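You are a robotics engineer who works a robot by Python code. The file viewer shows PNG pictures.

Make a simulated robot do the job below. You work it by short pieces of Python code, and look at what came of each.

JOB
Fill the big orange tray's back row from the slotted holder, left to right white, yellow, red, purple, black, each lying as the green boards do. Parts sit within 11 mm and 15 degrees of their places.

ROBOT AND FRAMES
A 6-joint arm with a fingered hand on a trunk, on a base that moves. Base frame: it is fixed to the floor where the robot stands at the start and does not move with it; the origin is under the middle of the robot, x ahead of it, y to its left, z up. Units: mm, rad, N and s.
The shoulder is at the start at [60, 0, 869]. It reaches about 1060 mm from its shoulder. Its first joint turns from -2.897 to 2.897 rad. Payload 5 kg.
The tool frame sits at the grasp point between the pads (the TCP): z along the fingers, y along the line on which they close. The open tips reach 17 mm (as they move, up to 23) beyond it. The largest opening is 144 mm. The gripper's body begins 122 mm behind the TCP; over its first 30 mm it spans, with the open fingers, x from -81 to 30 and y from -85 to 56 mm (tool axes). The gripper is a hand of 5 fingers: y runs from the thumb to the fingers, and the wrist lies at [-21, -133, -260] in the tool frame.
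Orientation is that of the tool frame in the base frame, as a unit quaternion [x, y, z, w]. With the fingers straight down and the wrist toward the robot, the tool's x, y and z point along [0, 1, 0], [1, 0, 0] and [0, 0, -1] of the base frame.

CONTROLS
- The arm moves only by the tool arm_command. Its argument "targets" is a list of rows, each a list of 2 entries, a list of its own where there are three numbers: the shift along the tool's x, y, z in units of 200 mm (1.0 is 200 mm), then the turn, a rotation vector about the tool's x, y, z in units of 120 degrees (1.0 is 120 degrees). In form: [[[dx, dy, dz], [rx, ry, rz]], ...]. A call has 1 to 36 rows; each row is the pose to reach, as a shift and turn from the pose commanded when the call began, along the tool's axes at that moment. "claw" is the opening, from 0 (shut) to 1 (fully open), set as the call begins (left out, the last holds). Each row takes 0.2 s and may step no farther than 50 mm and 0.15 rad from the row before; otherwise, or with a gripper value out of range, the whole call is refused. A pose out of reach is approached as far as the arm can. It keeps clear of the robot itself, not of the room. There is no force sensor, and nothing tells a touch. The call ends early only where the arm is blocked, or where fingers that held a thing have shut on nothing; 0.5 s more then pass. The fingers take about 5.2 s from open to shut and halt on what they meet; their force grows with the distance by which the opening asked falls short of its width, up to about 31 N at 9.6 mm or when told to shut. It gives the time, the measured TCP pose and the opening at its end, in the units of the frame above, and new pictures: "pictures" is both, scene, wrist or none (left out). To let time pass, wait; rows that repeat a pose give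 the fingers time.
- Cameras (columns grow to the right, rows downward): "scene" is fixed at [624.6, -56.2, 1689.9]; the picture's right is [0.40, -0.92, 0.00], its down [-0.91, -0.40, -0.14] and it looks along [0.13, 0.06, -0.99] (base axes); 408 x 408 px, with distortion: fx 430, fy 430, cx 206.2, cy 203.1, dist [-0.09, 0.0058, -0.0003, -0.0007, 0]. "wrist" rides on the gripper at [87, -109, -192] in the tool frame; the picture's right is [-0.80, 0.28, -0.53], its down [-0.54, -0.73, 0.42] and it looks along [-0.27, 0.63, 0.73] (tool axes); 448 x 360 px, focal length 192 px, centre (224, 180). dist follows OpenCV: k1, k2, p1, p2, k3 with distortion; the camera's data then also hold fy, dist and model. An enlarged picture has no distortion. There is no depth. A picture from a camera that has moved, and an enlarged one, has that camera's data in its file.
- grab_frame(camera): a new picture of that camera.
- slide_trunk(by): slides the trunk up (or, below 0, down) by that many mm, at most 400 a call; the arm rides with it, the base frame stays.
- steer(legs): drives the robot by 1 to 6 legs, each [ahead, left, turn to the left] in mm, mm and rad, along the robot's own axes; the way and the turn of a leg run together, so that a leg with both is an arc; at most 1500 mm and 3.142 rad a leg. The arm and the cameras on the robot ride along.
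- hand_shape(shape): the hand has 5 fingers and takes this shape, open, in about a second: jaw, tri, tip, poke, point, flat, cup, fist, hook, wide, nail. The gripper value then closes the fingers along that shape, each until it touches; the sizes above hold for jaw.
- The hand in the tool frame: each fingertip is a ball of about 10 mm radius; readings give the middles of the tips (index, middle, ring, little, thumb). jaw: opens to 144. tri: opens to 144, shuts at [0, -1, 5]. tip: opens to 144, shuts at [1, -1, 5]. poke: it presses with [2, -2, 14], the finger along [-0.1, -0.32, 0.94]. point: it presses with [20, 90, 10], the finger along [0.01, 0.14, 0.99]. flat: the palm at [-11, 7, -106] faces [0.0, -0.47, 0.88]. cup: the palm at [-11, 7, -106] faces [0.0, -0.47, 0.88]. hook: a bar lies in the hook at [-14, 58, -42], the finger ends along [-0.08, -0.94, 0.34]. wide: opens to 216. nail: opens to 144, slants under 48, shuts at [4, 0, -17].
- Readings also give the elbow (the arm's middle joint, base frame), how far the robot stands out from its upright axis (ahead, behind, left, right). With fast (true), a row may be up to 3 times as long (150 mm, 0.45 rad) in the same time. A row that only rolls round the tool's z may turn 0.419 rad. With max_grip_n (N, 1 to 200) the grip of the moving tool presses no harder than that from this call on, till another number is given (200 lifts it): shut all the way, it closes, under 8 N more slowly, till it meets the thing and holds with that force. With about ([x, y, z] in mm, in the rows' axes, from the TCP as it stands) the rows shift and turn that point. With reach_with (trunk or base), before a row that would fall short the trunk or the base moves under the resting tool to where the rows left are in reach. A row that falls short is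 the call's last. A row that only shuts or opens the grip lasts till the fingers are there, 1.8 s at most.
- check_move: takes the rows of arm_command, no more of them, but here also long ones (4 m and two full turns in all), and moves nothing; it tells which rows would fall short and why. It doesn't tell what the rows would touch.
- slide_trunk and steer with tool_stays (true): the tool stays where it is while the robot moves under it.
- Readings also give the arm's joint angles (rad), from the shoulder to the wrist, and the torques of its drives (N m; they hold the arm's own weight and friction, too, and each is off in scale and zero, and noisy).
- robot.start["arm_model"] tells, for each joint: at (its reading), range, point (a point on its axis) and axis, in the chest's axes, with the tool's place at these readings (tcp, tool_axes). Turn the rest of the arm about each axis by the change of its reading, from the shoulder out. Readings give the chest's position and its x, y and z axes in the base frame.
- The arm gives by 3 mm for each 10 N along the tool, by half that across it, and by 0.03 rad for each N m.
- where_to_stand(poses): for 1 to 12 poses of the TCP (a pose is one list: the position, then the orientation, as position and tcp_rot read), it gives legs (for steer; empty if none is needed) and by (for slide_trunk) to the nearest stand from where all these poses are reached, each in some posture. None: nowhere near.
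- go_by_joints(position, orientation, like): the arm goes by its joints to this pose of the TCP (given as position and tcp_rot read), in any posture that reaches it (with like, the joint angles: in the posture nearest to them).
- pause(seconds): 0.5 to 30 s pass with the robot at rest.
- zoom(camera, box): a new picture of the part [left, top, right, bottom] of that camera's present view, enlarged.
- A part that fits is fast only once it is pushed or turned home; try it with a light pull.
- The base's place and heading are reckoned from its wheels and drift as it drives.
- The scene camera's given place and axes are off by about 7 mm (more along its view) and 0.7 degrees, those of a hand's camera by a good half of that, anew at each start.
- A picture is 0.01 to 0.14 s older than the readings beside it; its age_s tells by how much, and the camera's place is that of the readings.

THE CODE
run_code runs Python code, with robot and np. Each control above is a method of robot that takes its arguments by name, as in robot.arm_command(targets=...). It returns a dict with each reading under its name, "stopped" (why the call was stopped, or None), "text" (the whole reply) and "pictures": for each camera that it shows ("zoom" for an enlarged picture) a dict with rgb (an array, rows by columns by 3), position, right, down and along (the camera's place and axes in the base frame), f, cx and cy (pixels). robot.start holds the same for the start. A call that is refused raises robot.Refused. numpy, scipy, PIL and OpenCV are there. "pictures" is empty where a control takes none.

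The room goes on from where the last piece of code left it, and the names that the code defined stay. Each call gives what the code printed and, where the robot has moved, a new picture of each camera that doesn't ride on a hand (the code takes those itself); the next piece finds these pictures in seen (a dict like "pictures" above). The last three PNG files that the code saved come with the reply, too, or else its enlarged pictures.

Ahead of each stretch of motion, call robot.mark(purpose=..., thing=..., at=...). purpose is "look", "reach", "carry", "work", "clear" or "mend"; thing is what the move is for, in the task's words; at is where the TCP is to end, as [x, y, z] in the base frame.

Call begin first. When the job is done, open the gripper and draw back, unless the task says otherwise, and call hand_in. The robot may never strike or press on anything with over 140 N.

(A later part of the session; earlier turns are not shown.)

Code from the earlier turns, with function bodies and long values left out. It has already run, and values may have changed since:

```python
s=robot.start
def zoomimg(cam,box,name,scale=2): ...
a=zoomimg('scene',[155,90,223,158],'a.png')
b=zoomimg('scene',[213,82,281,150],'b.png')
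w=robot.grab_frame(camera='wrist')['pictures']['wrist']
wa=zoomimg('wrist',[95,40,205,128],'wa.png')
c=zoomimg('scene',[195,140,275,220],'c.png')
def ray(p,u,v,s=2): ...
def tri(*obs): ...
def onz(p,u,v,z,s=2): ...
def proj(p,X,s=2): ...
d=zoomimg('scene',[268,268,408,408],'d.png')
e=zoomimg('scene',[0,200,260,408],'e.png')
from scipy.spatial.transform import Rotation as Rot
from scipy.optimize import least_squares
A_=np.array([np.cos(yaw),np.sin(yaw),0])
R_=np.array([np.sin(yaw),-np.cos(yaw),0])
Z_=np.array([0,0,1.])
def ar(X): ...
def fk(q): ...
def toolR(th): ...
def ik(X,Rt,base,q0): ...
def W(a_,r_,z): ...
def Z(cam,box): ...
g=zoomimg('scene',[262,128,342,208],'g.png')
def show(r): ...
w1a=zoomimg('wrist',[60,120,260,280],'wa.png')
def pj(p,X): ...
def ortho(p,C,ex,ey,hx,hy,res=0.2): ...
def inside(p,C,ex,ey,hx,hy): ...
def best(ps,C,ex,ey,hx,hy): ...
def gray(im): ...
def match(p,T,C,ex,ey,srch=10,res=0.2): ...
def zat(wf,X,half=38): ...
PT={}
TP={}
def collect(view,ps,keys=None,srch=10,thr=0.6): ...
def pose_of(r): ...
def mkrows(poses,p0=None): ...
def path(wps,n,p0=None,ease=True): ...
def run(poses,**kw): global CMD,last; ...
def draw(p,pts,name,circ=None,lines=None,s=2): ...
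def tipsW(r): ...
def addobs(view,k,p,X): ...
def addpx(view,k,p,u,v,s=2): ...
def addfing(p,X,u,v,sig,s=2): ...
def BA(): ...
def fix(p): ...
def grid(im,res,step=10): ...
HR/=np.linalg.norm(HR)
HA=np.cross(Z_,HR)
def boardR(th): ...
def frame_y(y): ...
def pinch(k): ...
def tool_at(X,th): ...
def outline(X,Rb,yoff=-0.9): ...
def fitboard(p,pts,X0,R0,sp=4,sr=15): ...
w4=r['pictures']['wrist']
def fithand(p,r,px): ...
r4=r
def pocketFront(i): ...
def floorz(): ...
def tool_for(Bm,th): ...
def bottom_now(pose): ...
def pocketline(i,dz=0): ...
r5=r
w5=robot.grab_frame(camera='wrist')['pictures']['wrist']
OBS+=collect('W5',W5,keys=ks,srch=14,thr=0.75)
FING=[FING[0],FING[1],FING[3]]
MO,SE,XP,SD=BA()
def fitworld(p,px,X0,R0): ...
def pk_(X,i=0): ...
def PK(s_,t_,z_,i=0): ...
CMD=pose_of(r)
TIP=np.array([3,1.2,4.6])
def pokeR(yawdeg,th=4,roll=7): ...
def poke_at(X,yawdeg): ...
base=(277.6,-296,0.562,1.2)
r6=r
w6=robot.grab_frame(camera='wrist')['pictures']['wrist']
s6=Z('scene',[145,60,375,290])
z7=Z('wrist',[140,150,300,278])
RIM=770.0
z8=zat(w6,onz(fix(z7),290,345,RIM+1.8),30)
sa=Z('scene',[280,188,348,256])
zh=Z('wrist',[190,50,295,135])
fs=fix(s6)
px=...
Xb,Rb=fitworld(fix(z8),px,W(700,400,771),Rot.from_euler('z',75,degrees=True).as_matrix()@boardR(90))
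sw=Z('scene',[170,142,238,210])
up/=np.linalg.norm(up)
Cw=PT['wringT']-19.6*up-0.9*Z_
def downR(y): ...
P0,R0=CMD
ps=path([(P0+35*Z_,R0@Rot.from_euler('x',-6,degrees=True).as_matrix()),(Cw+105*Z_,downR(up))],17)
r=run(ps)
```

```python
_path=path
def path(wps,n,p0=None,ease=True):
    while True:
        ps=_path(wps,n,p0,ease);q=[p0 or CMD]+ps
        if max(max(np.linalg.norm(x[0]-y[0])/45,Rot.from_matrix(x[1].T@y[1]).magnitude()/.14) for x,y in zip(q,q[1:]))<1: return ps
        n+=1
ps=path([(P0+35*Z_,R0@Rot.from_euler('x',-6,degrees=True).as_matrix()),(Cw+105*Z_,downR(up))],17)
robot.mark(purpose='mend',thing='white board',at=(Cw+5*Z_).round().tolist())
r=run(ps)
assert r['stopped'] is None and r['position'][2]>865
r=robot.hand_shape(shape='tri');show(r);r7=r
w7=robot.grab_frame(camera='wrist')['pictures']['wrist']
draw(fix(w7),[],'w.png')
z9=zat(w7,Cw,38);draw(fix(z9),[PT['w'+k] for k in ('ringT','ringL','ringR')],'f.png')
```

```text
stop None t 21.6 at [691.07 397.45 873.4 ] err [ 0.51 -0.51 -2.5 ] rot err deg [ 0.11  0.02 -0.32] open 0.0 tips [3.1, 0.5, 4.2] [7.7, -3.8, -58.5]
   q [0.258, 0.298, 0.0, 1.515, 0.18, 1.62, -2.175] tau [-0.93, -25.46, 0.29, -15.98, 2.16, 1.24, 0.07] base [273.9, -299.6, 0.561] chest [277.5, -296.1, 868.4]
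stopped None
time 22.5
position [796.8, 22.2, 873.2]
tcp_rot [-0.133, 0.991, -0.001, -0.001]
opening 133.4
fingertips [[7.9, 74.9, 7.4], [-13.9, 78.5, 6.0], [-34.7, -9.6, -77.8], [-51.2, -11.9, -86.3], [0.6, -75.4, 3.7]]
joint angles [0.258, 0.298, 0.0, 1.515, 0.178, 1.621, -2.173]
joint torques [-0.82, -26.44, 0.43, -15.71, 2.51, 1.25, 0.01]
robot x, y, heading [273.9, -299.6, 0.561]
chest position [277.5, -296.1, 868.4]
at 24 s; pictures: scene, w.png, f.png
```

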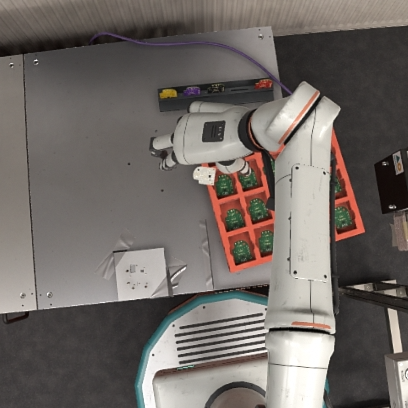

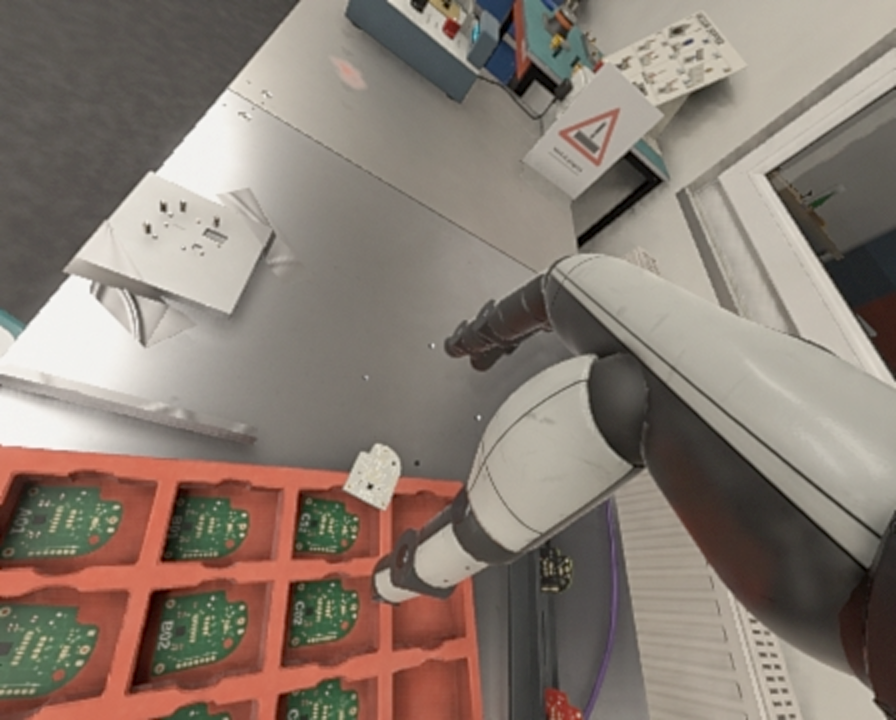

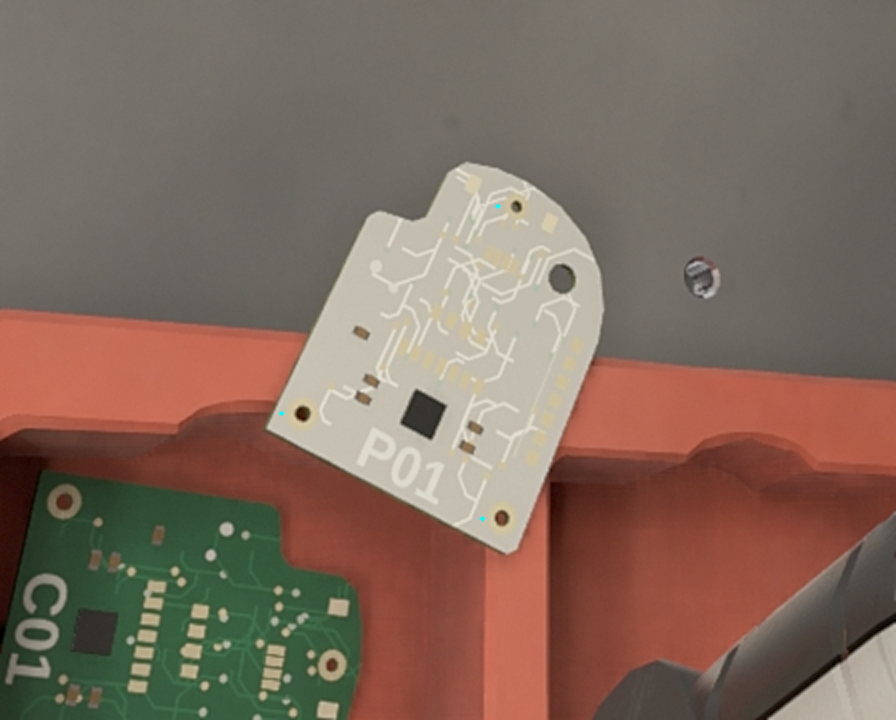

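```python
for k,uv in dict(wringT=(516,206),wringL=(302,413),wringR=(502,518)).items(): addpx('W7',k,z9,*uv)
PT['scr2']=W(744.6,372.6,738)
for v,p,uv in [('S',a,(412,803)),('W0',wa,(284,451)),('W1',w1a,(237,99)),('W6',z7,(256,105)),('W7',z9,(702,277))]: addpx(v,'scr2',p,*uv)
OBS=[(('W5' if o[0]=='W6' and False else o[0]),)+o[1:] for o in OBS]
# green boards at their new places
Rt8=Rot.from_euler('z',8.35,degrees=True).as_matrix()
mv=lambda X:W(776.8,390.2,770)+Rt8@(X-W(743.1,395.7,770))
S7=[Z('scene',[x,y,x+68,y+68]) for x,y in ((200,155),(208,205))]
def matchrot(p,T,C,angs,srch=12):
    bestm=(None,0,0)
    for an in angs:
        Rz=Rot.from_euler('z',an,degrees=True).as_matrix();X,sc=match(p,T,C,Rz@R_,-Rz@A_,srch)
        if sc>bestm[1]: bestm=(X,sc,an)
    return bestm
for k in ('A1','A2','B1','B2','C1','C2'):
    C=mv(XP[k]);p7=zat(w7,C);X,sc,an=matchrot(p7,TP[k],C,range(-10,30,2))
    ps_=best(S7,C,R_,-A_,10,10);X2,sc2,_=matchrot(ps_,TP[k],C,[an],16);print(k,sc,an,sc2)
    if min(sc,sc2)>.75:
        PT[k+'n']=X;addobs('W7',k+'n',p7,X);addobs('S',k+'n',ps_,X2)
        if k=='C1':
            X3,sc3,_=matchrot(z7,TP[k],C,[an]);print(sc3)
            if sc3>.7: addobs('W6','C1n',z7,X3)
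MO,SE,XP,SD=BA()
for k in ['W','C1','p1FL','wringT','wringL','wringR','scr2']: print(k,ar(XP[k]),SD[k])
```

```text
A1 0.9516515731811523 10 0.9713741540908813
A2 0.8704097867012024 2 0.9530296325683594
B1 0.958717405796051 10 0.9804880619049072
B2 0.9539769887924194 14 0.9636842012405396
C1 0.958314836025238 2 0.9775065779685974
0.8829291462898254
C2 0.9632168412208557 8 0.6194818019866943
cost 22.418001164596884 353 max 3.0025326572851903 mount [-1.85 -0.46 -7.51 -3.65 11.82  0.52] [0.69 0.71 0.98 1.73 1.34 1.92] fing [ 0.36  1.52  0.57  0.89  0.02 -0.91]
S [  5.12   5.19   4.55  -4.59   5.39 -12.42]
W0 [ 1.94  0.61  0.11  0.1   0.63 -8.06]
W1 [-0.13  0.28  0.21  0.44 -0.32  1.65]
W2 [ 0.36 -0.3   0.13 -0.38 -0.58 -0.57]
W3 [-0.62  0.76 -0.15  0.82  0.79 -0.18]
W4 [-0.09  0.26 -0.44  0.27  0.38 -0.02]
W5 [ 0.7  -0.68  0.15 -1.56 -0.3   0.48]
W6 [ 0.13 -0.14  0.21 -0.24 -0.45 -0.05]
W7 [-0.3  -0.13 -0.28  0.    0.47  0.06]
W [811.16 506.2  779.67] [0.67 0.66 1.18]
C1 [634.4  425.53 752.79] [0.53 0.56 1.15]
p1FL [670.25 404.19 771.  ] [0.61 0.68 1.43]
wringT [696.96 378.06 773.23] [0.56 0.6  1.18]
wringL [671.   411.41 773.04] [0.54 0.56 1.16]
wringR [700.87 420.25 773.15] [0.54 0.58 1.16]
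scr2 [745.05 371.24 740.28] [0.59 0.64 1.21]
at 28 s; pictures: 129_zoom.png, 130_zoom.png, 131_zoom.png
```

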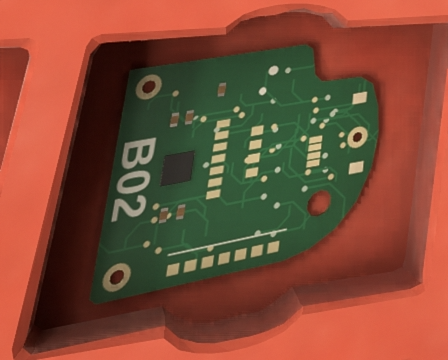

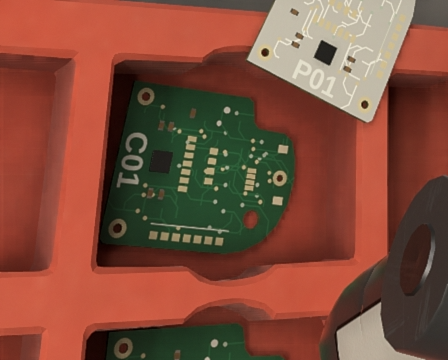

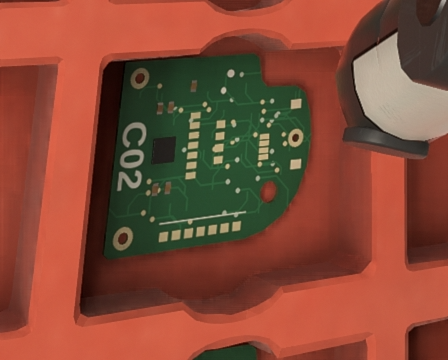

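```python
RIM=771.2;FLOOR=751.0
up=XP['wringT']-(XP['wringL']+XP['wringR'])/2;up[2]=0;up/=np.linalg.norm(up)
Cw=XP['wringT']-19.6*up;Cw[2]=772.3
Rw=downR(up)
def flatR(up): return np.column_stack([np.cross(Z_,up),-Z_,-up])
def edge_at(C,Rt,off=np.array([-1,2.5,5.])): return C-Rt@off,Rt
r=run(path([edge_at(Cw+24*Z_,Rw)],15),claw=64/144,pictures='wrist');print(r['fingertips'])
def tipsAll(r,ids=(0,1,4)):
    P,Rm=pose_of(r);return [P+Rm@np.array(r['fingertips'][i]) for i in ids]
w8=r['pictures']['wrist'];z9=zat(w8,Cw+10*Z_,55)
draw(fix(z9),[t-24*Z_ for t in tipsAll(r)],'f.png',[(t,10) for t in tipsAll(r)],[outline(Cw+14.65*up,flatR(up))])
for t in tipsAll(r): print(Rw.T@(t-Cw))
sw=Z('scene',[165,135,245,215]);draw(fix(sw),[t-24*Z_ for t in tipsAll(r)],'s.png',[(t,10) for t in tipsAll(r)],[outline(Cw+14.65*up,flatR(up))])
```

```text
stop None t 33.6 at [691.4  398.24 798.8 ] err [ 1.6  -0.75 -2.5 ] rot err deg [ 0.1   0.13 -0.06] open 63.9 tips [11.2, 41.5, 6.6] [0.1, -42.7, 3.6]
   q [0.258, 0.349, 0.0, 1.632, 0.274, 1.452, -2.218] tau [-1.31, -26.81, 0.42, -14.36, 2.29, 1.21, 0.0] base [273.9, -299.6, 0.561] chest [277.6, -296.1, 868.4]
[[11.2, 41.5, 6.6], [-13.1, 41.9, 6.5], [-34.7, -9.6, -77.8], [-51.4, -11.8, -87.9], [0.1, -42.7, 3.6]]
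[ 10.93  40.14 -19.85]
[-13.37  40.57 -19.9 ]
[ -0.26 -44.04 -22.97]
at 34 s; pictures: scene, f.png, s.png
```

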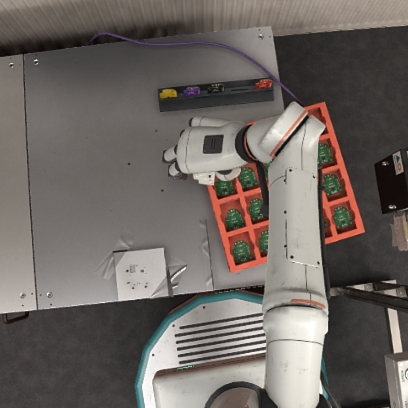

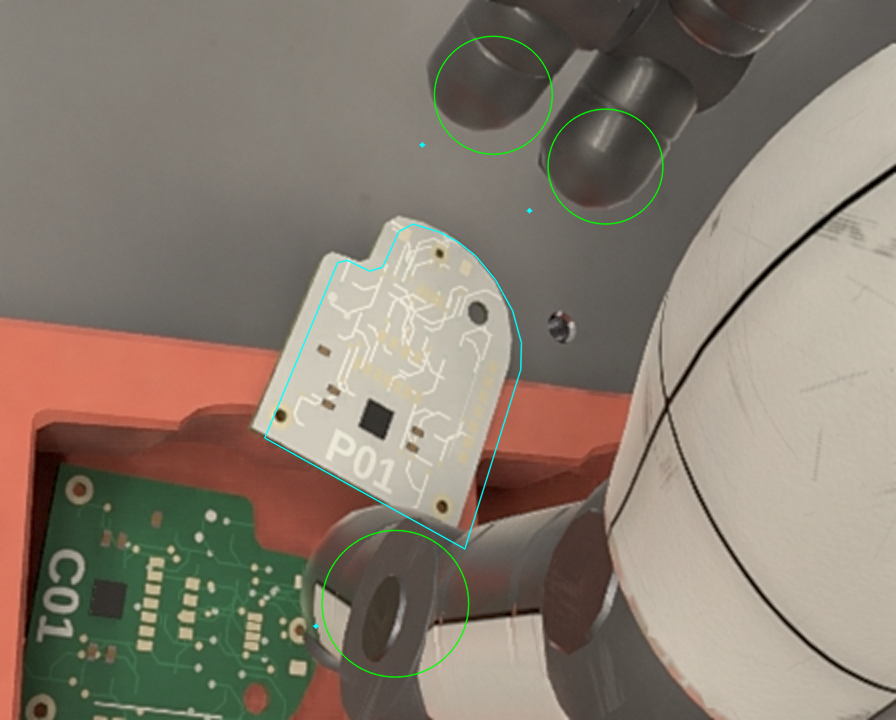

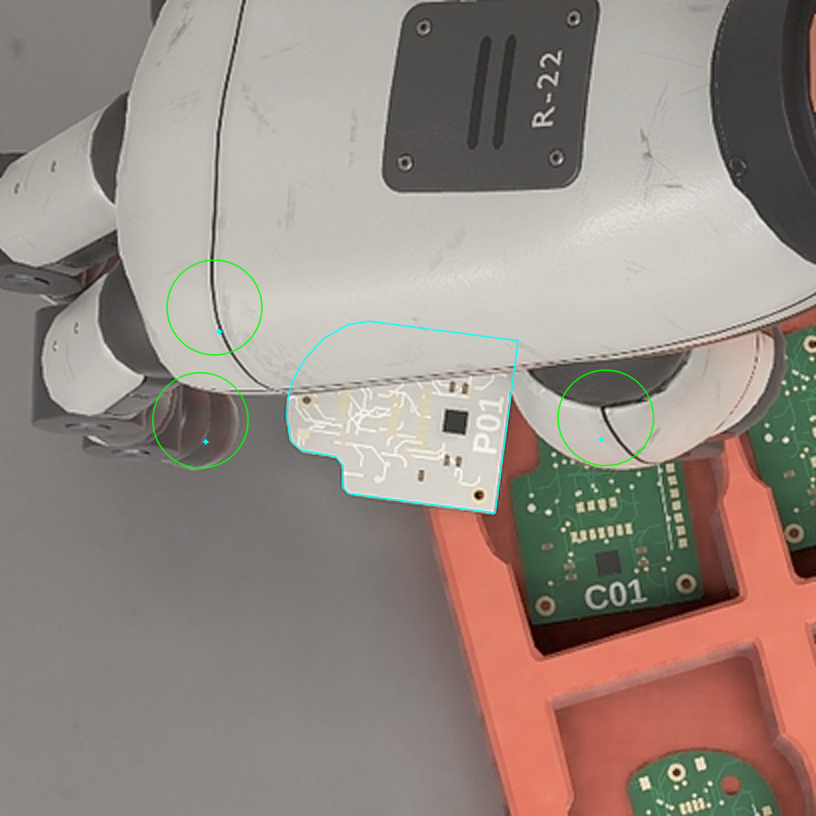

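```python
def camR(p): return Rot.from_matrix(np.column_stack([p['right'],p['down'],p['along']])).as_matrix()
prs=[(s,w),(r4,w4),(r5,r5['pictures']['wrist']),(r,w8)]
MR=Rot.from_matrix([pose_of(x)[1].T@camR(p) for x,p in prs]).mean().as_matrix()
MT=np.mean([(camR(p)@MR.T).T@(p['position']-pose_of(x)[0]) for x,p in prs],0);print(MT)
def tool_from(p): Rt=camR(p)@MR.T;return p['position']-Rt@MT,Rt
w8=robot.grab_frame(camera='wrist')['pictures']['wrist'];print(ar(tool_from(w8)[0]),ar(pose_of(r)[0]),ar(tool_from(z9)[0]))
z9b=zat(w8,Cw,38)
draw(fix(z9b),[XP['wringT'],XP['wringL'],XP['wringR'],XP['scr2']],'f.png',[(t,10) for t in tipsAll(r)],[outline(Cw+14.65*up,flatR(up))])
```

```text
[  88.04 -107.91 -191.64]
[690.81 397.38 797.65] [691.4  398.24 798.8 ] [690.81 397.38 797.65]
at 34 s; pictures: f.png
```

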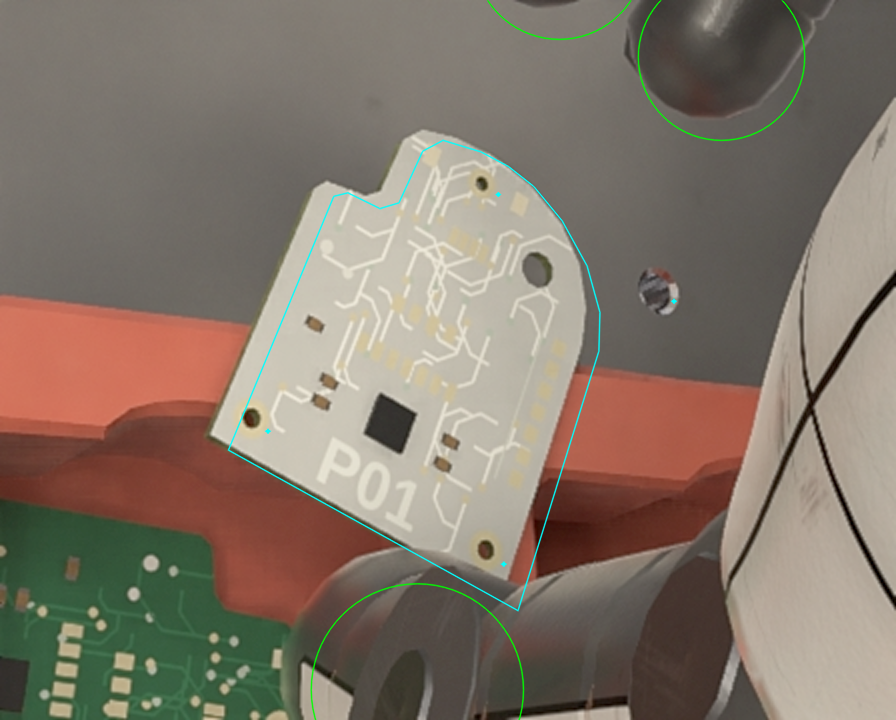

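```python
for x,p in prs+[(r6,w6),(r7,w7),(r5,w5)]:
    Pt,Rt=tool_from(p);print(ar(Pt-pose_of(x)[0]),1000*Rot.from_matrix(pose_of(x)[1].T@Rt).as_rotvec(), pose_of(x)[1].T@(p['position']-pose_of(x)[0]))
for k,uv in dict(wringT=(482,183),wringL=(252,418),wringR=(485,549),scr2=(658,291)).items(): addpx('W8',k,z9b,*uv)
import inspect
def BA(vs=(.7,1.8)):
    views=sorted({o[0] for o in OBS});keys=sorted({o[1] for o in OBS});nv=len(views)
    vp={o[0]:(np.array(o[2]['position'],float),camR(o[2])) for o in OBS}
    vi=np.array([views.index(o[0]) for o in OBS]);ki=np.array([keys.index(o[1]) for o in OBS]);UV=np.array([o[3] for o in OBS]);sg=np.array([.5 if o[1][0]=='p' else .3 if o[1][0]=='s' else .15 for o in OBS])
    gi=[i for i,k in enumerate(keys) if k[0] in 'ABC' and len(k)>1];pi=[i for i,k in enumerate(keys) if k[0]=='p']
    SG=np.array([[8,8,10,8,8,12] if v=='S' else [6,6,1,2,2,10] if v=='W0' else [vs[0]]*3+[vs[1]]*3 for v in views]).ravel()
    def f(x):
        X=x[6+6*nv:].reshape(-1,3);Rm=Rot.from_rotvec(x[3:6]/1000).as_matrix();E=x[6:6+6*nv].reshape(-1,6);RE=Rot.from_rotvec(E[:,3:]/1000).as_matrix();Cs=[];Rs=[]
        for i,v in enumerate(views):
            C,Rc=vp[v]
            if v!='S': C=C+Rc@x[:3];Rc=Rc@Rm
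            Cs.append(C+E[i,:3]);Rs.append(RE[i]@Rc)
        dc=np.einsum('nji,nj->ni',np.array(Rs)[vi],X[ki]-np.array(Cs)[vi])
        res=[((dc[:,:2]-UV*dc[:,2:])/sg[:,None]).ravel()]
        for Xc,uv,sig in FING:
            d_=Rm.T@(Xc-x[:3]);res.append((d_[:2]/d_[2]-uv)/sig)
        res+=[x[:3]/[2.5,2.5,5],x[3:6]/6,E.ravel()/SG,(X[gi,2]-X[gi,2].mean())/.15,(X[pi,2]-X[pi,2].mean())/.15]
        return np.concatenate(res)
    o=least_squares(f,np.r_[np.zeros(6+6*nv),np.concatenate([PT[k] for k in keys])],loss='soft_l1',f_scale=2)
    x=o.x;sd=np.sqrt(np.diag(np.linalg.inv(o.jac.T@o.jac)))
    print('cost',o.cost,len(o.fun),'max',np.abs(o.fun).max(),'mount',x[:6],sd[:6],'fing',o.fun[2*len(OBS):][:2*len(FING)])
    for i,v in enumerate(views): print(v,x[6+6*i:][:6])
    return x[:6],x[6+6*views.index('S'):][:6],dict(zip(keys,x[6+6*nv:].reshape(-1,3))),dict(zip(keys,sd[6+6*nv:].reshape(-1,3)))
MO,SE,XP,SD=BA()
for k in ['W','C1','p1FL','wringT','wringL','wringR','scr2']: print(k,ar(XP[k]),SD[k])
```

```text
[-0.87  0.1   0.9 ] [0.84 1.56 2.57] [  87.48 -108.2  -192.78]
[-0.78  1.85  0.96] [ 0.44 -0.2   0.36] [  86.18 -108.13 -192.71]
[ 0.12 -1.64 -0.92] [-1.   -0.83 -1.5 ] [  89.71 -107.87 -190.67]
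[-0.59 -0.86 -1.15] [-0.28 -0.53 -1.44] [  88.79 -107.42 -190.42]
[ 0.27 -0.66 -0.14] [ 0.22 -0.18 -0.13] [  88.75 -107.64 -191.64]
[1.65 0.94 1.74] [-0.07 -1.78  0.18] [  86.56 -108.35 -193.22]
[ 0.12 -1.64 -0.92] [-1.   -0.83 -1.5 ] [  89.71 -107.87 -190.67]
cost 20.449806360435193 367 max 1.9367022521979687 mount [-1.79  0.01 -7.71 -3.88 11.62  0.25] [0.7  0.71 1.04 1.83 1.46 2.2 ] fing [ 0.35  1.08  0.56  0.67  0.01 -1.49]
S [  4.33   4.74   4.5   -4.64   5.03 -12.12]
W0 [ 2.03  0.36  0.21  0.01  0.51 -7.93]
W1 [-0.22  0.28  0.24  0.61 -0.42  1.77]
W2 [ 0.25 -0.2   0.13 -0.34 -0.53 -0.59]
W3 [-0.61  0.74 -0.19  1.31  1.16 -0.39]
W4 [-0.08  0.32 -0.51  0.41  0.54 -0.12]
W5 [ 0.58 -0.68 -0.08 -1.5  -0.3   0.6 ]
W6 [ 0.01 -0.13  0.03 -0.24 -0.23  0.19]
W7 [-0.8  -0.09 -0.38 -0.03  1.51  0.32]
W8 [ 0.81 -0.26  0.67  0.55 -1.72 -0.74]
W [810.61 506.31 779.54] [0.69 0.67 1.25]
C1 [633.78 425.68 752.73] [0.55 0.57 1.23]
p1FL [669.63 404.32 770.92] [0.61 0.68 1.48]
wringT [696.33 378.19 773.05] [0.57 0.61 1.24]
wringL [670.38 411.56 773.03] [0.54 0.57 1.22]
wringR [700.18 420.33 773.02] [0.55 0.58 1.23]
scr2 [744.42 371.34 740.13] [0.63 0.68 1.33]
at 34 s; pictures: none, as the robot has not moved
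```

```python
CMD=(W(691.3,398.2,798.6),CMD[1])
up=XP['wringT']-(XP['wringL']+XP['wringR'])/2;up[2]=0;up/=np.linalg.norm(up)
Cw=XP['wringT']-19.6*up;Cw[2]=772.1
Re=downR(up)@Rot.from_euler('x',-2.3,degrees=True).as_matrix()
pe=edge_at(Cw,Re,np.array([0.5,2.6,4.3]))
for t in ([11.2,33,6.6],[-13.1,32,6.5],[0.1,-33,3.6]): print(downR(up).T@(pe[0]+Re@t-Cw))
robot.mark(purpose='mend',thing='white board',at=pe[0].round().tolist())
r=run(path([pe],6),pictures='wrist');print(r['fingertips'])
w9=r['pictures']['wrist'];print(ar(tool_from(w9)[0]-pe[0]));z9=zat(w9,Cw,55)
draw(fix(z9),[],'f.png',[(t,10) for t in tipsAll(r)],[outline(Cw+14.65*up,flatR(up))])
```

```text
[10.7  30.47  1.08]
[-13.6   29.46   1.02]
[ -0.4  -35.6    0.73]
stop None t 35.3 at [690.81 400.93 777.6 ] err [0.29 1.13 1.31] rot err deg [-0.03  0.15 -0.09] open 63.9 tips [11.2, 41.5, 6.6] [0.1, -42.7, 3.6]
   q [0.283, 0.375, 0.0, 1.665, 0.333, 1.433, -2.281] tau [-1.43, -26.64, -0.13, -14.25, 2.44, 1.39, 0.01] base [273.9, -299.6, 0.561] chest [277.6, -296.1, 868.4]
[[11.2, 41.5, 6.6], [-13.1, 41.9, 6.5], [-34.7, -9.6, -77.8], [-51.4, -11.8, -87.9], [0.1, -42.7, 3.6]]
[0.52 2.22 0.41]
at 35 s; pictures: scene, f.png
```

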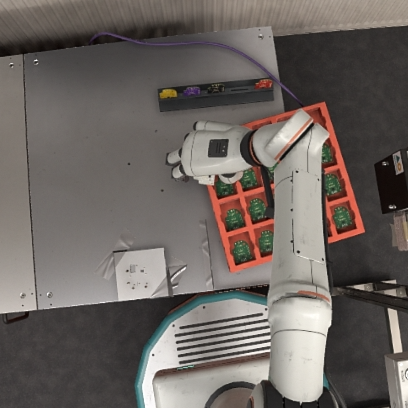

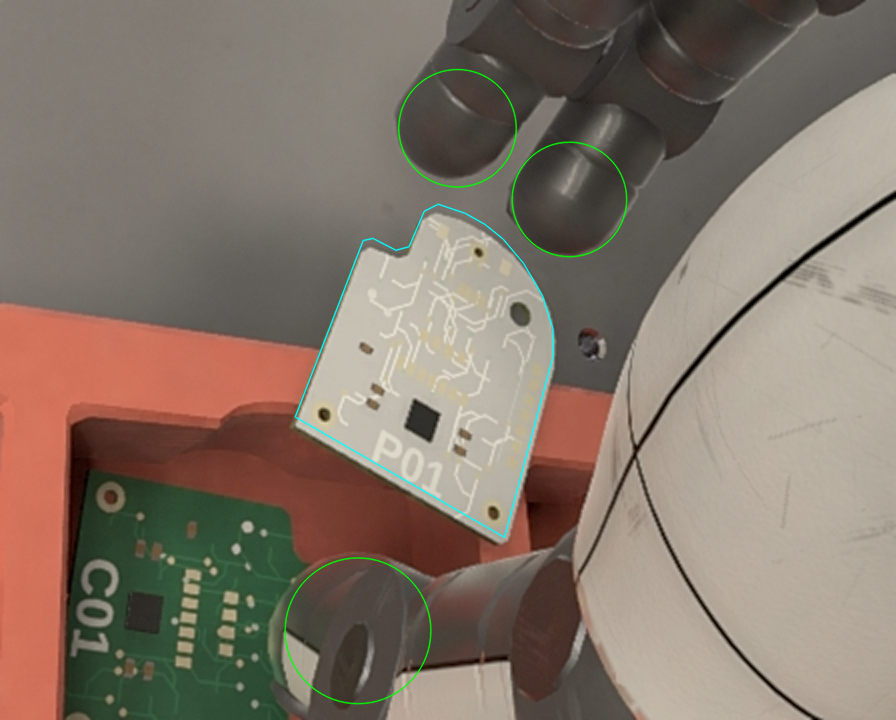

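```python
pe2=(pe[0]-0.7*Z_-0.7*up,Re)
r=run([pe2]*8,claw=0,max_grip_n=4,pictures='wrist');print(r['fingertips'])
w9=r['pictures']['wrist'];z9=zat(w9,Cw,45)
draw(fix(z9),[],'f.png',[(t,10) for t in tipsAll(r)],[outline(Cw+14.65*up,flatR(up))])
```

```text
stop None t 38.0 at [689.63 400.56 776.7 ] err [-0.7   0.09  1.11] rot err deg [ 0.07  0.28 -0.2 ] open 38.0 tips [12.9, 28.0, 5.9] [0.8, -34.3, 4.0]
   q [0.284, 0.377, 0.0, 1.665, 0.333, 1.431, -2.283] tau [-0.53, -26.44, -0.04, -14.44, 2.22, 1.45, 0.02] base [273.9, -299.6, 0.561] chest [277.6, -296.1, 868.4]
[[12.9, 28.0, 5.9], [-13.6, 26.9, 5.7], [-34.6, -8.5, -89.4], [-52.3, -8.6, -96.2], [0.8, -34.3, 4.0]]
at 38 s; pictures: scene, f.png
```

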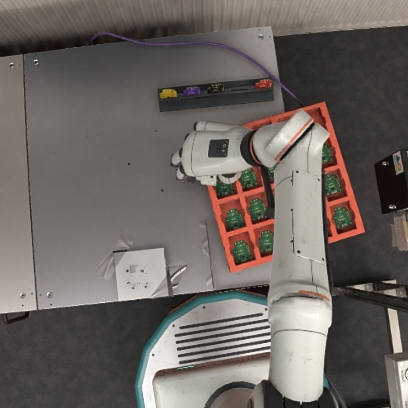

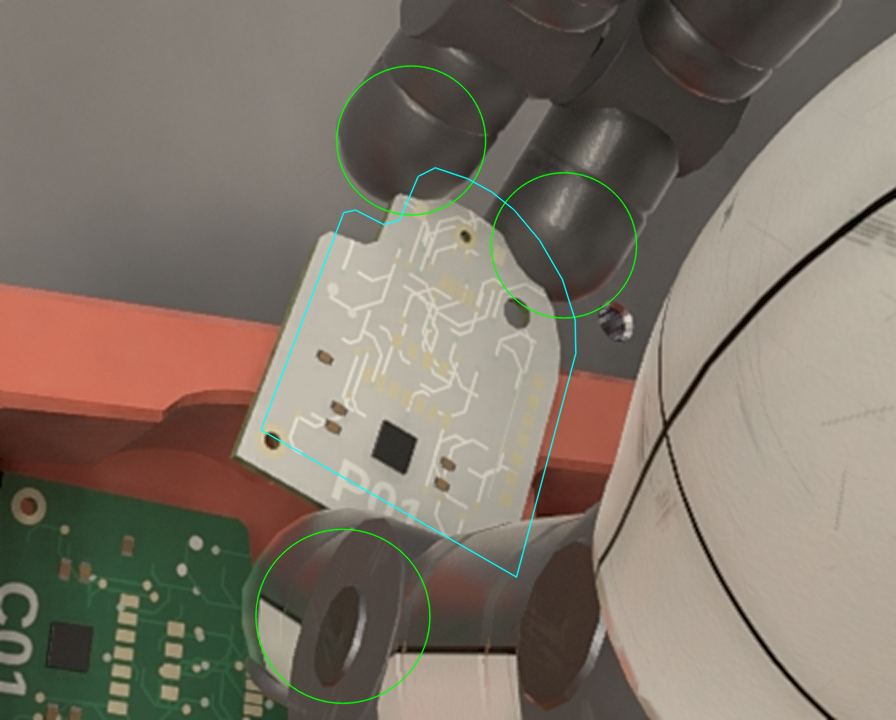

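```python
r9=r
z10=zat(w9,Cw,28);draw(fix(z10),[],'f.png')
RIM=771.1
TC0=dict(BL=onz(fix(c),42,131,RIM),BR=onz(fix(g),739,67,RIM),FR=onz(fix(d),491,20,RIM),FL=onz(fix(e),677,434,RIM))
def rigid2(Aa,Bb):
    Aa=np.array(Aa);Bb=np.array(Bb);ca,cb=Aa.mean(0),Bb.mean(0);a_=Aa-ca;b_=Bb-cb
    an=np.arctan2((a_[:,0]*b_[:,1]-a_[:,1]*b_[:,0]).sum(),(a_[:,:2]*b_[:,:2]).sum());Rz=Rot.from_euler('z',an).as_matrix();t=cb-Rz@ca;t[2]=0
    print('angle',np.degrees(an),'res',np.linalg.norm((Aa@Rz.T+t-Bb)[:,:2],axis=1));return Rz,t
TR,TT=rigid2([TC0[k] for k in('BL','BR','FR')],[onz(fix(z7),400,17,RIM),onz(fix(s6),946,229,RIM,3),onz(fix(s6),1161,915,RIM,3)])
mv=lambda X:TR@X+TT
draw(fix(z7),[],'s.png',None,[[mv(X) for X in pocketline(0)]])
px=dict(ringL=(272,440),ringT=(465,236),big=(517,313),c1=(325,357),c2=(339,408),c3=(333,426),dot=(333,289),BL=(238,456),cTL=(381,420),cBL=(372,458))
Xb,Rb=fitworld(fix(z9),px,Cw+14*up,flatR(up));print(ar(Xb))
for t in tipsAll(r9): print(Rb.T@(t-Xb))
```

```text
angle 8.310337172285355 res [0.2  0.24 0.25]
cost 4.392061870229536 sd [0.64 1.78 2.27 1.18 0.32 1.31]
normal [0.03 0.02 1.  ] up [ 0.28 -0.96  0.01]
[691.61 387.07 772.73]
[ 11.12   1.27 -14.63]
[-15.36   0.3  -13.67]
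[-1.32  0.95 47.63]
at 38 s; pictures: f.png, s.png
```

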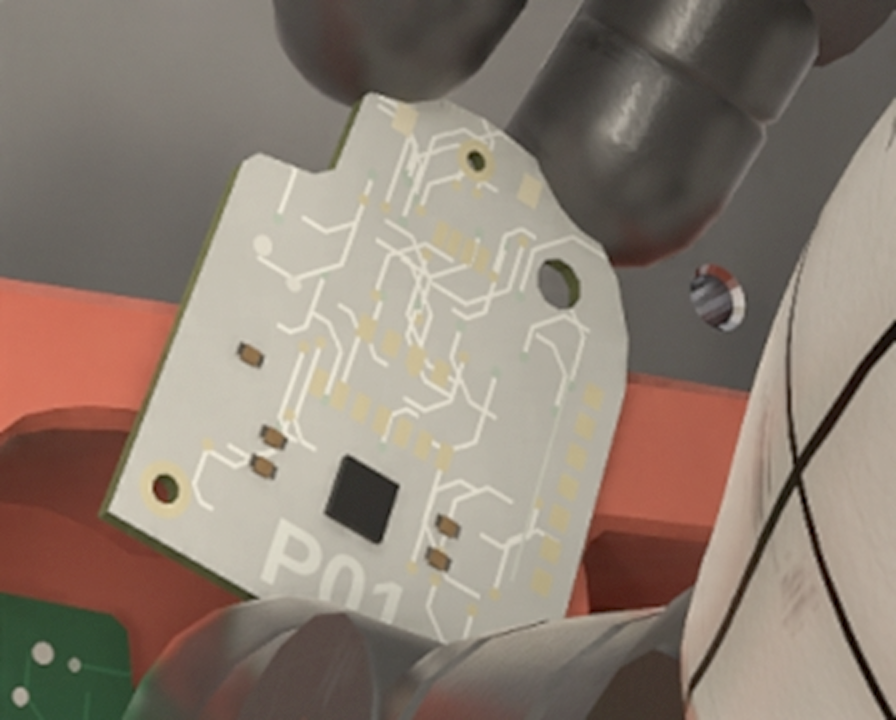

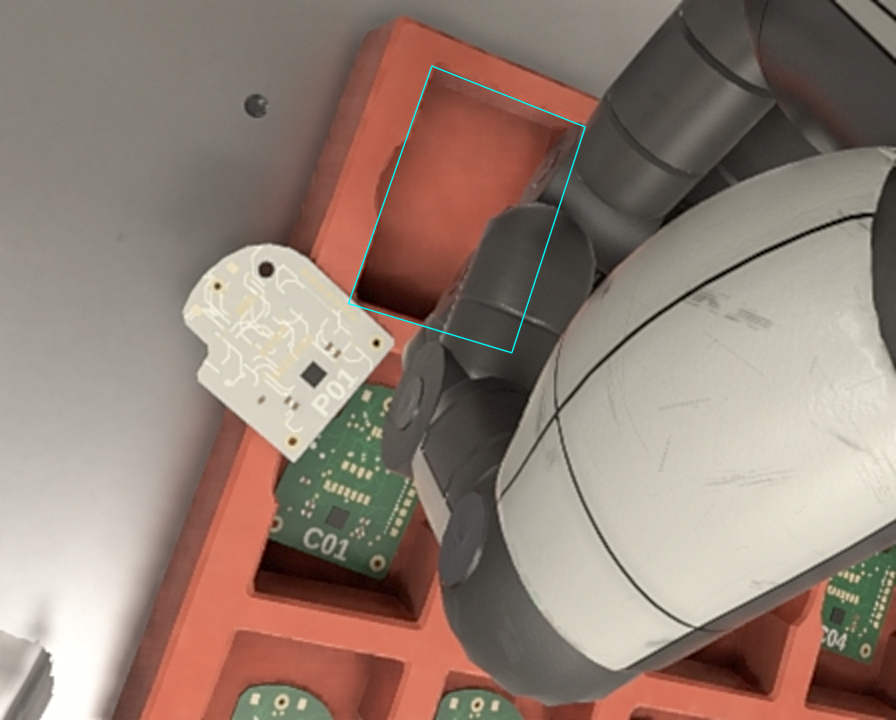

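```python
Pm=(pose_of(r9)[0]+tool_from(w9)[0]+pe2[0])/3
Xb[2]=772.3;Xb=onz(fix(z9),465,236,773.2)-4.95*up-0.9*Z_
Pc,Rc_=tool_from(w9)
HX=Rc_.T@(Xb-Pc);HRb=Rc_.T@flatR(up);print(HX)
HAn,HRn=TR@HA,TR@HR
Cp=mv(pocketFront(0)+32.2*HA)
def flat_at(C,upv):
    Rt=flatR(upv)@HRb.T;return C+14.65*upv-Rt@HX,Rt
Cb=CMD[0]+CMD[1]@(HX+HRb@[0,0,14.65])
rz=lambda dg:Rot.from_euler('z',dg,degrees=True).as_matrix()
Cp[2]=RIM+16
wps=[flat_at(Cb+16*Z_,up),flat_at(Cb*.7+Cp*.3+[0,0,20],rz(-20)@up),flat_at(Cp,HAn)]
ps=[flat_at(Cb+h*Z_,up) for h in (2,7,13)]
ps+=path([flat_at(Cb+20*Z_,rz(-3)@up)]+wps[1:],14,p0=ps[-1])
for P,Rm in ps[::2]: print(ar(P+Rm@[0,-34,4]))
robot.mark(purpose='carry',thing='white board',at=wps[-1][0].round().tolist())
r=run(ps,pictures='wrist');print(r['fingertips']);r10=r
w10=r['pictures']['wrist'];print(ar(tool_from(w10)[0]-CMD[0]));z10=zat(w10,Cp-8*Z_,45)
draw(fix(z10),[],'f.png',None,[outline(Cp+14.65*HAn,flatR(HAn)),[mv(X) for X in pocketline(0)]])
```

```text
[ 1.36 13.43  4.73]
[680.99 432.96 772.3 ]
[680.99 432.96 783.3 ]
[678.76 432.4  791.34]
[683.06 435.23 794.56]
[689.05 437.62 794.96]
[694.8  437.92 794.15]
[700.88 436.97 791.86]
[706.14 435.52 788.54]
[709.15 434.54 786.03]
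stop None t 41.8 at [741.69 430.82 792.4 ] err [-1.05  0.26  1.09] rot err deg [-0.09  0.03 -0.12] open 38.0 tips [12.0, 27.2, 6.2] [0.8, -34.3, 4.0]
   q [0.171, 0.143, 0.0, 1.934, 0.314, 0.504, -0.749] tau [-0.98, -22.97, 0.26, -17.09, 0.81, -1.53, 0.1] base [273.9, -299.6, 0.561] chest [277.4, -296.1, 868.4]
[[12.0, 27.2, 6.2], [-13.6, 26.9, 5.7], [-34.6, -8.5, -89.4], [-52.3, -8.6, -96.2], [0.8, -34.3, 4.0]]
[-0.6   1.31  1.61]
at 42 s; pictures: scene, f.png
```

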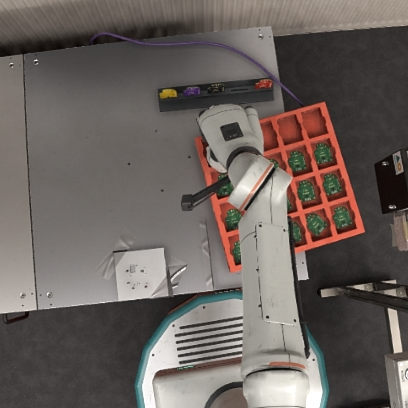

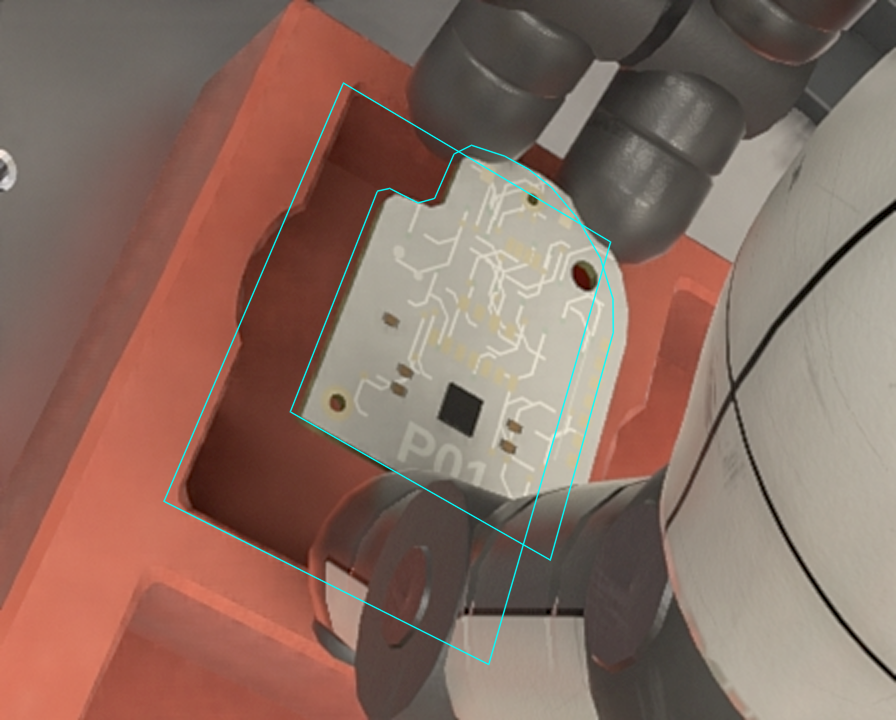

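```python
pl=flat_at(Cp-4*Z_-0.5*HRn+1*HAn,rz(0.8)@HAn)
robot.mark(purpose='carry',thing='white board',at=pl[0].round().tolist())
r=run(path([pl],2))
robot.mark(purpose='clear',thing='white board',at=(pl[0]+40*Z_).round().tolist())
r=run([pl]*5+path([(pl[0]+40*Z_,pl[1])],4),claw=58/144,pictures='wrist');print(r['fingertips'])
w11=r['pictures']['wrist'];z11=zat(w11,Cp-25*Z_,45)
draw(fix(z11),[],'f.png',None,[[mv(X) for X in pocketline(0)]])
```

```text
stop None t 42.5 at [743.93 430.43 788.8 ] err [0.23 0.5  1.49] rot err deg [0.11 0.17 0.02] open 38.1 tips [12.0, 27.2, 6.2] [-0.4, -34.7, 3.8]
   q [0.171, 0.155, 0.0, 1.929, 0.326, 0.506, -0.77] tau [-0.66, -22.68, 0.24, -16.4, 0.65, -1.55, 0.04] base [273.9, -299.6, 0.561] chest [277.3, -296.2, 868.5]
stop None t 45.5 at [744.5 431.6 831.2] err [0.8  1.67 3.89] rot err deg [-0.1   0.01  0.17] open 58.3 tips [13.2, 39.1, 6.9] [0.6, -40.3, 4.4]
   q [0.173, 0.11, 0.0, 1.876, 0.229, 0.607, -0.717] tau [-0.53, -22.42, 0.27, -17.58, 0.92, -1.54, 0.01] base [273.9, -299.6, 0.561] chest [277.4, -296.1, 868.4]
[[13.2, 39.1, 6.9], [-13.1, 38.9, 4.9], [-35.7, -10.2, -78.0], [-50.6, -12.6, -87.7], [0.6, -40.3, 4.4]]
at 46 s; pictures: scene, f.png
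```

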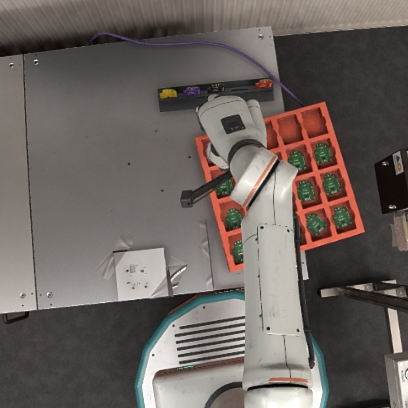

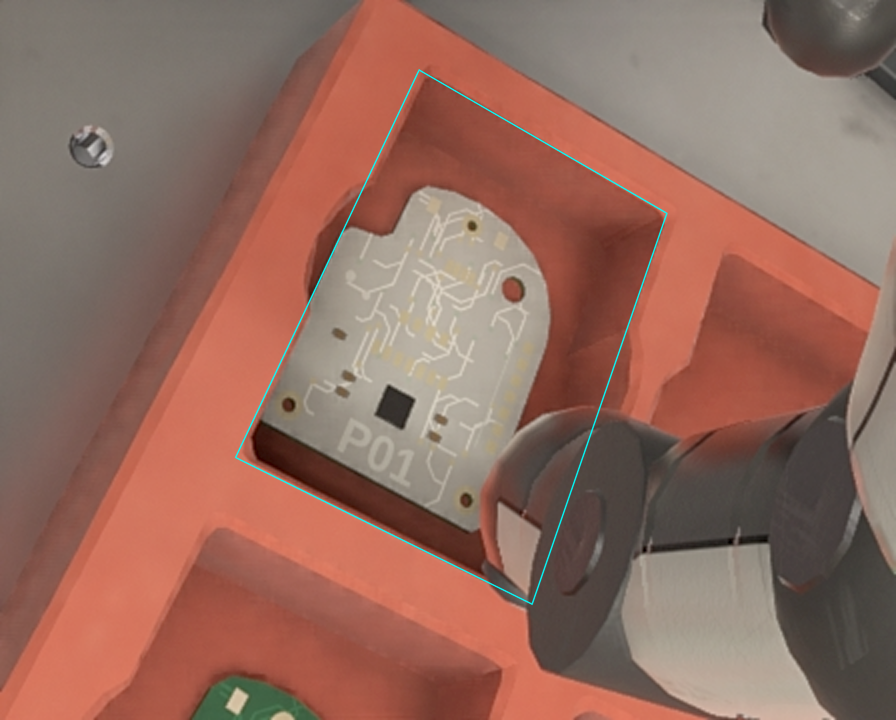

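```python
_run=run
def run(poses,fuse=True,**kw):
    global CMD,WP
    r=_run(poses,**kw)
    WP=r['pictures'].get('wrist') or robot.grab_frame(camera='wrist')['pictures']['wrist']
    m=(pose_of(r)[0]+tool_from(WP)[0])/2;print('   fused err',ar(m-poses[-1][0]))
    if fuse: CMD=(0.35*CMD[0]+0.65*m,CMD[1])
    return r
CMD=(0.35*CMD[0]+0.65*(pose_of(r)[0]+tool_from(w11)[0])/2,CMD[1]);print(ar(CMD[0]))
Q1=mv(pocketFront(3)+20*HA);Q1[2]=RIM-5
robot.mark(purpose='mend',thing='big orange tray',at=Q1.round().tolist())
r=robot.hand_shape(shape='poke');show(r)
def poke_at(X,yawdeg,roll=5,th=2): Rt=pokeR(yawdeg,th,roll);return X-Rt@TIP,Rt
ps=path([poke_at(Q1+45*Z_-15*HRn,5),poke_at(Q1+22*Z_,5)],11)
r=run(ps,pictures='wrist');print(r['fingertips'])
zz=zat(WP,Q1,60)
draw(fix(zz),[Q1],'f.png',[(tipsW(r)[0],10)],[[mv(X) for X in pocketline(i)] for i in (2,3)])
```

```text
[743.5  430.9  829.88]
stopped None
time 47.1
position [860.3, 21.4, 831.1]
tcp_rot [0.43, 0.902, 0.018, 0.005]
opening 0.0
fingertips [[3.1, 6.2, 6.7], [-12.9, -5.1, -61.0], [-36.2, -9.9, -71.1], [-54.2, -12.9, -79.8], [15.1, 0.5, -53.5]]
joint angles [0.173, 0.11, 0.0, 1.876, 0.227, 0.606, -0.714]
joint torques [-1.38, -22.59, 0.59, -17.7, 0.89, -1.64, 0.0]
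robot x, y, heading [273.9, -299.6, 0.561]
chest position [277.3, -296.2, 868.4]
stop None t 49.8 at [753.15 605.43 791.1 ] err [ 0.6  -1.09 -1.35] rot err deg [0.33 0.37 0.13] open 0.0 tips [4.1, -2.0, 3.2] [8.3, -4.9, -58.2]
   q [0.501, 0.367, 0.0, 1.621, 0.353, 0.848, -1.089] tau [-1.83, -28.7, 0.35, -16.67, 1.45, -0.69, 0.0] base [273.9, -299.6, 0.561] chest [277.7, -296.4, 868.4]
   fused err [ 0.34 -1.33 -0.64]
[[4.1, -2.0, 3.2], [-13.0, -4.6, -65.0], [-36.0, -10.0, -78.0], [-53.1, -11.4, -87.7], [8.3, -4.9, -58.2]]
at 50 s; pictures: scene, f.png
```

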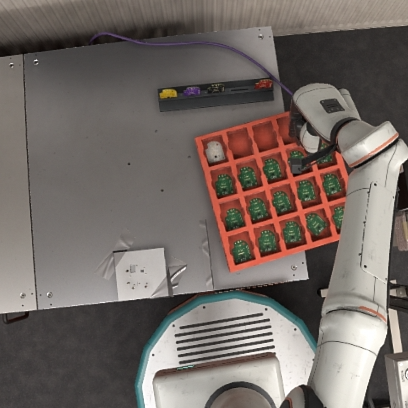

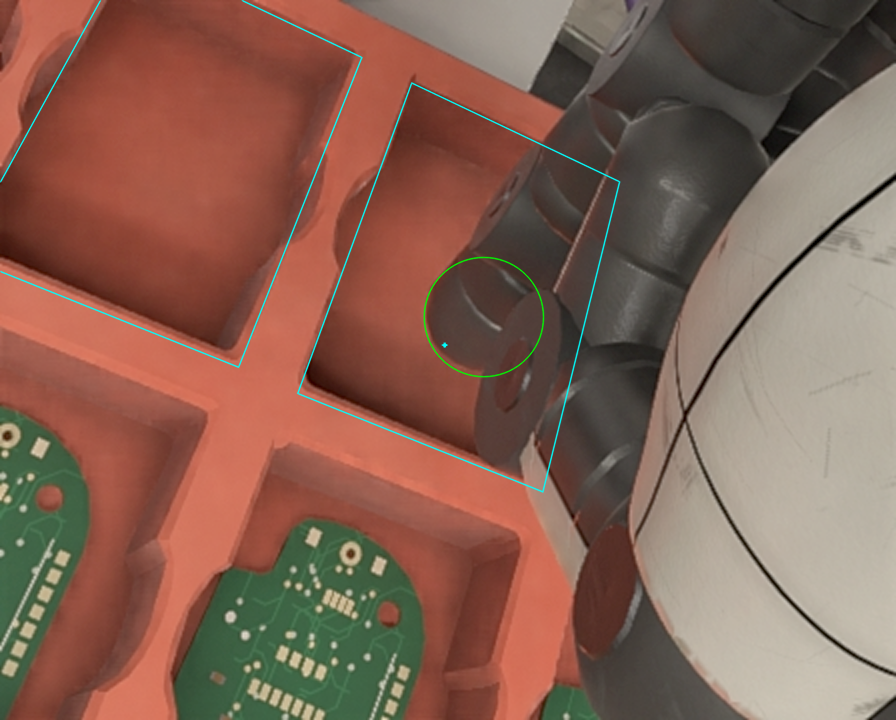

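```python
TIP=np.array([4.1,-2,3.2])
Qo=pocketFront(3)+11*HA;Qo[2]=RIM-4;Qn=mv(Qo);print(ar(Qn),ar(Qo))
ps=path([poke_at(Qn+7*HAn+2*Z_,5),poke_at(Qn+2*HAn,5)],5)
Qh=Qn+(Qo-Qn)*.55
ps+=path([poke_at(Qh,5)],9,p0=ps[-1],ease=False)
robot.mark(purpose='mend',thing='big orange tray',at=poke_at(Qo,5)[0].round().tolist())
r=run(ps,pictures='wrist')
st1=Z('scene',[180,110,360,300])
trayL=lambda f:[f(TC0[k]) for k in ('BL','BR','FR','FL','BL')]
draw(fix(st1),[],'s.png',None,[trayL(lambda X:X),trayL(mv)])
```

```text
[744.49 604.1  767.1 ] [679.63 602.17 767.1 ]
stop None t 53.1 at [711.88 609.23 768.  ] err [ 0.73  1.96 -1.88] rot err deg [0.22 0.16 0.13] open 0.0 tips [3.8, -0.2, 3.2] [7.9, -4.5, -60.1]
   q [0.543, 0.297, 0.0, 1.782, 0.449, 0.785, -1.199] tau [-0.98, -26.47, 0.12, -16.39, 1.31, -0.28, 0.04] base [273.9, -299.6, 0.561] chest [277.7, -296.5, 868.4]
   fused err [-0.21  1.47 -1.14]
at 53 s; pictures: scene, s.png
```

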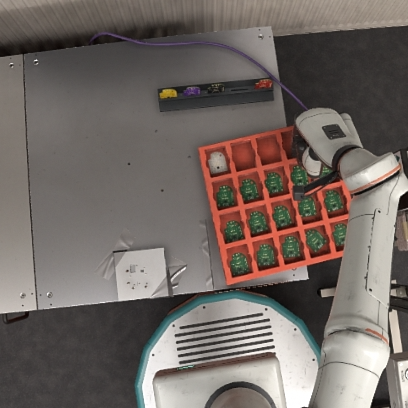

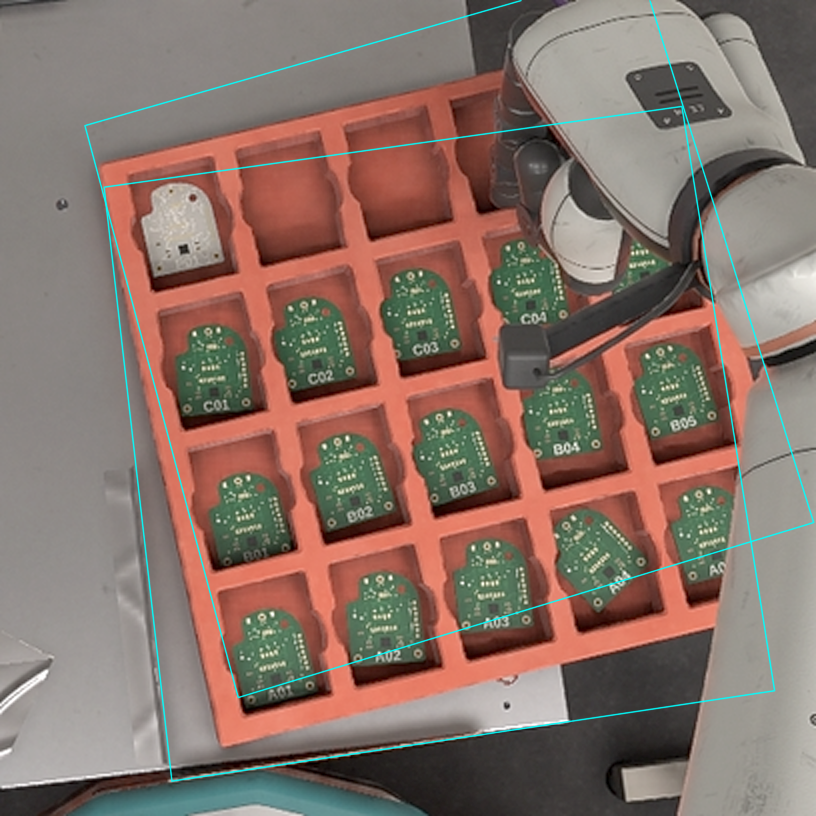

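```python
ps=path([poke_at(Qo-0.5*HA,5)],7,ease=False)
QA=pocketFront(3)-(3*74-22)*HA+4*HR;QA[2]=RIM+22
ps+=path([poke_at(Qo+5*HA+3*Z_,5),poke_at(Qo+3*HA+30*Z_,5),poke_at(Qo*.5+QA*.5+25*Z_,10),poke_at(QA,15)],15,p0=ps[-1])
print(robot.check_move(targets=mkrows(ps))['text'],ik(*ps[-1],base,r['joint angles']))
r=run(ps[:7],fuse=False)
robot.mark(purpose='mend',thing='green board',at=(ps[-1][0]-30*Z_).round().tolist())
r=run(ps[7:],pictures='wrist');r12=r;w12=WP
st1=Z('scene',[180,110,360,300])
draw(fix(st1),[],'s.png',None,[trayL(lambda X:X)])
z12=zat(WP,QA-35*Z_+10*HA,40);draw(fix(z12),[],'f.png',[(tipsW(r)[0],10)])
```

```text
every row is in reach
fingertips at the last pose, as now bent (base frame): [[713.0, -265.0, 792.0], [727.0, -284.0, 862.0], [741.0, -304.0, 871.0], [752.0, -318.0, 878.0], [713.0, -268.0, 855.0]] (array([ 0.93, -0.18,  0.  ,  2.27,  0.44,  1.15, -1.84]), np.float64(6.77210339019649e-13))
stop None t 55.0 at [680.76 606.23 769.1 ] err [-0.7  -0.15 -0.78] rot err deg [0.22 0.16 0.13] open 0.0 tips [3.8, -0.2, 3.2] [7.6, -5.2, -57.7]
   q [0.569, 0.227, 0.0, 1.874, 0.476, 0.782, -1.25] tau [-1.5, -23.99, 0.35, -15.94, 1.36, -0.18, 0.08] base [273.9, -299.6, 0.561] chest [277.6, -296.5, 868.4]
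   fused err [-1.09 -0.53 -0.92]
stop None t 59.0 at [471.51 602.44 796.  ] err [-0.09 -0.87  0.08] rot err deg [-0.06 -0.01  0.11] open 0.0 tips [2.6, 0.6, 5.1] [8.0, -3.8, -58.7]
   q [0.922, -0.183, 0.0, 2.269, 0.435, 1.148, -1.833] tau [-0.75, -12.68, 0.22, -15.19, 2.11, 0.74, 0.0] base [273.9, -299.6, 0.561] chest [277.3, -296.4, 868.3]
   fused err [-0.4  -0.49  0.07]
at 59 s; pictures: scene, s.png, f.png
```

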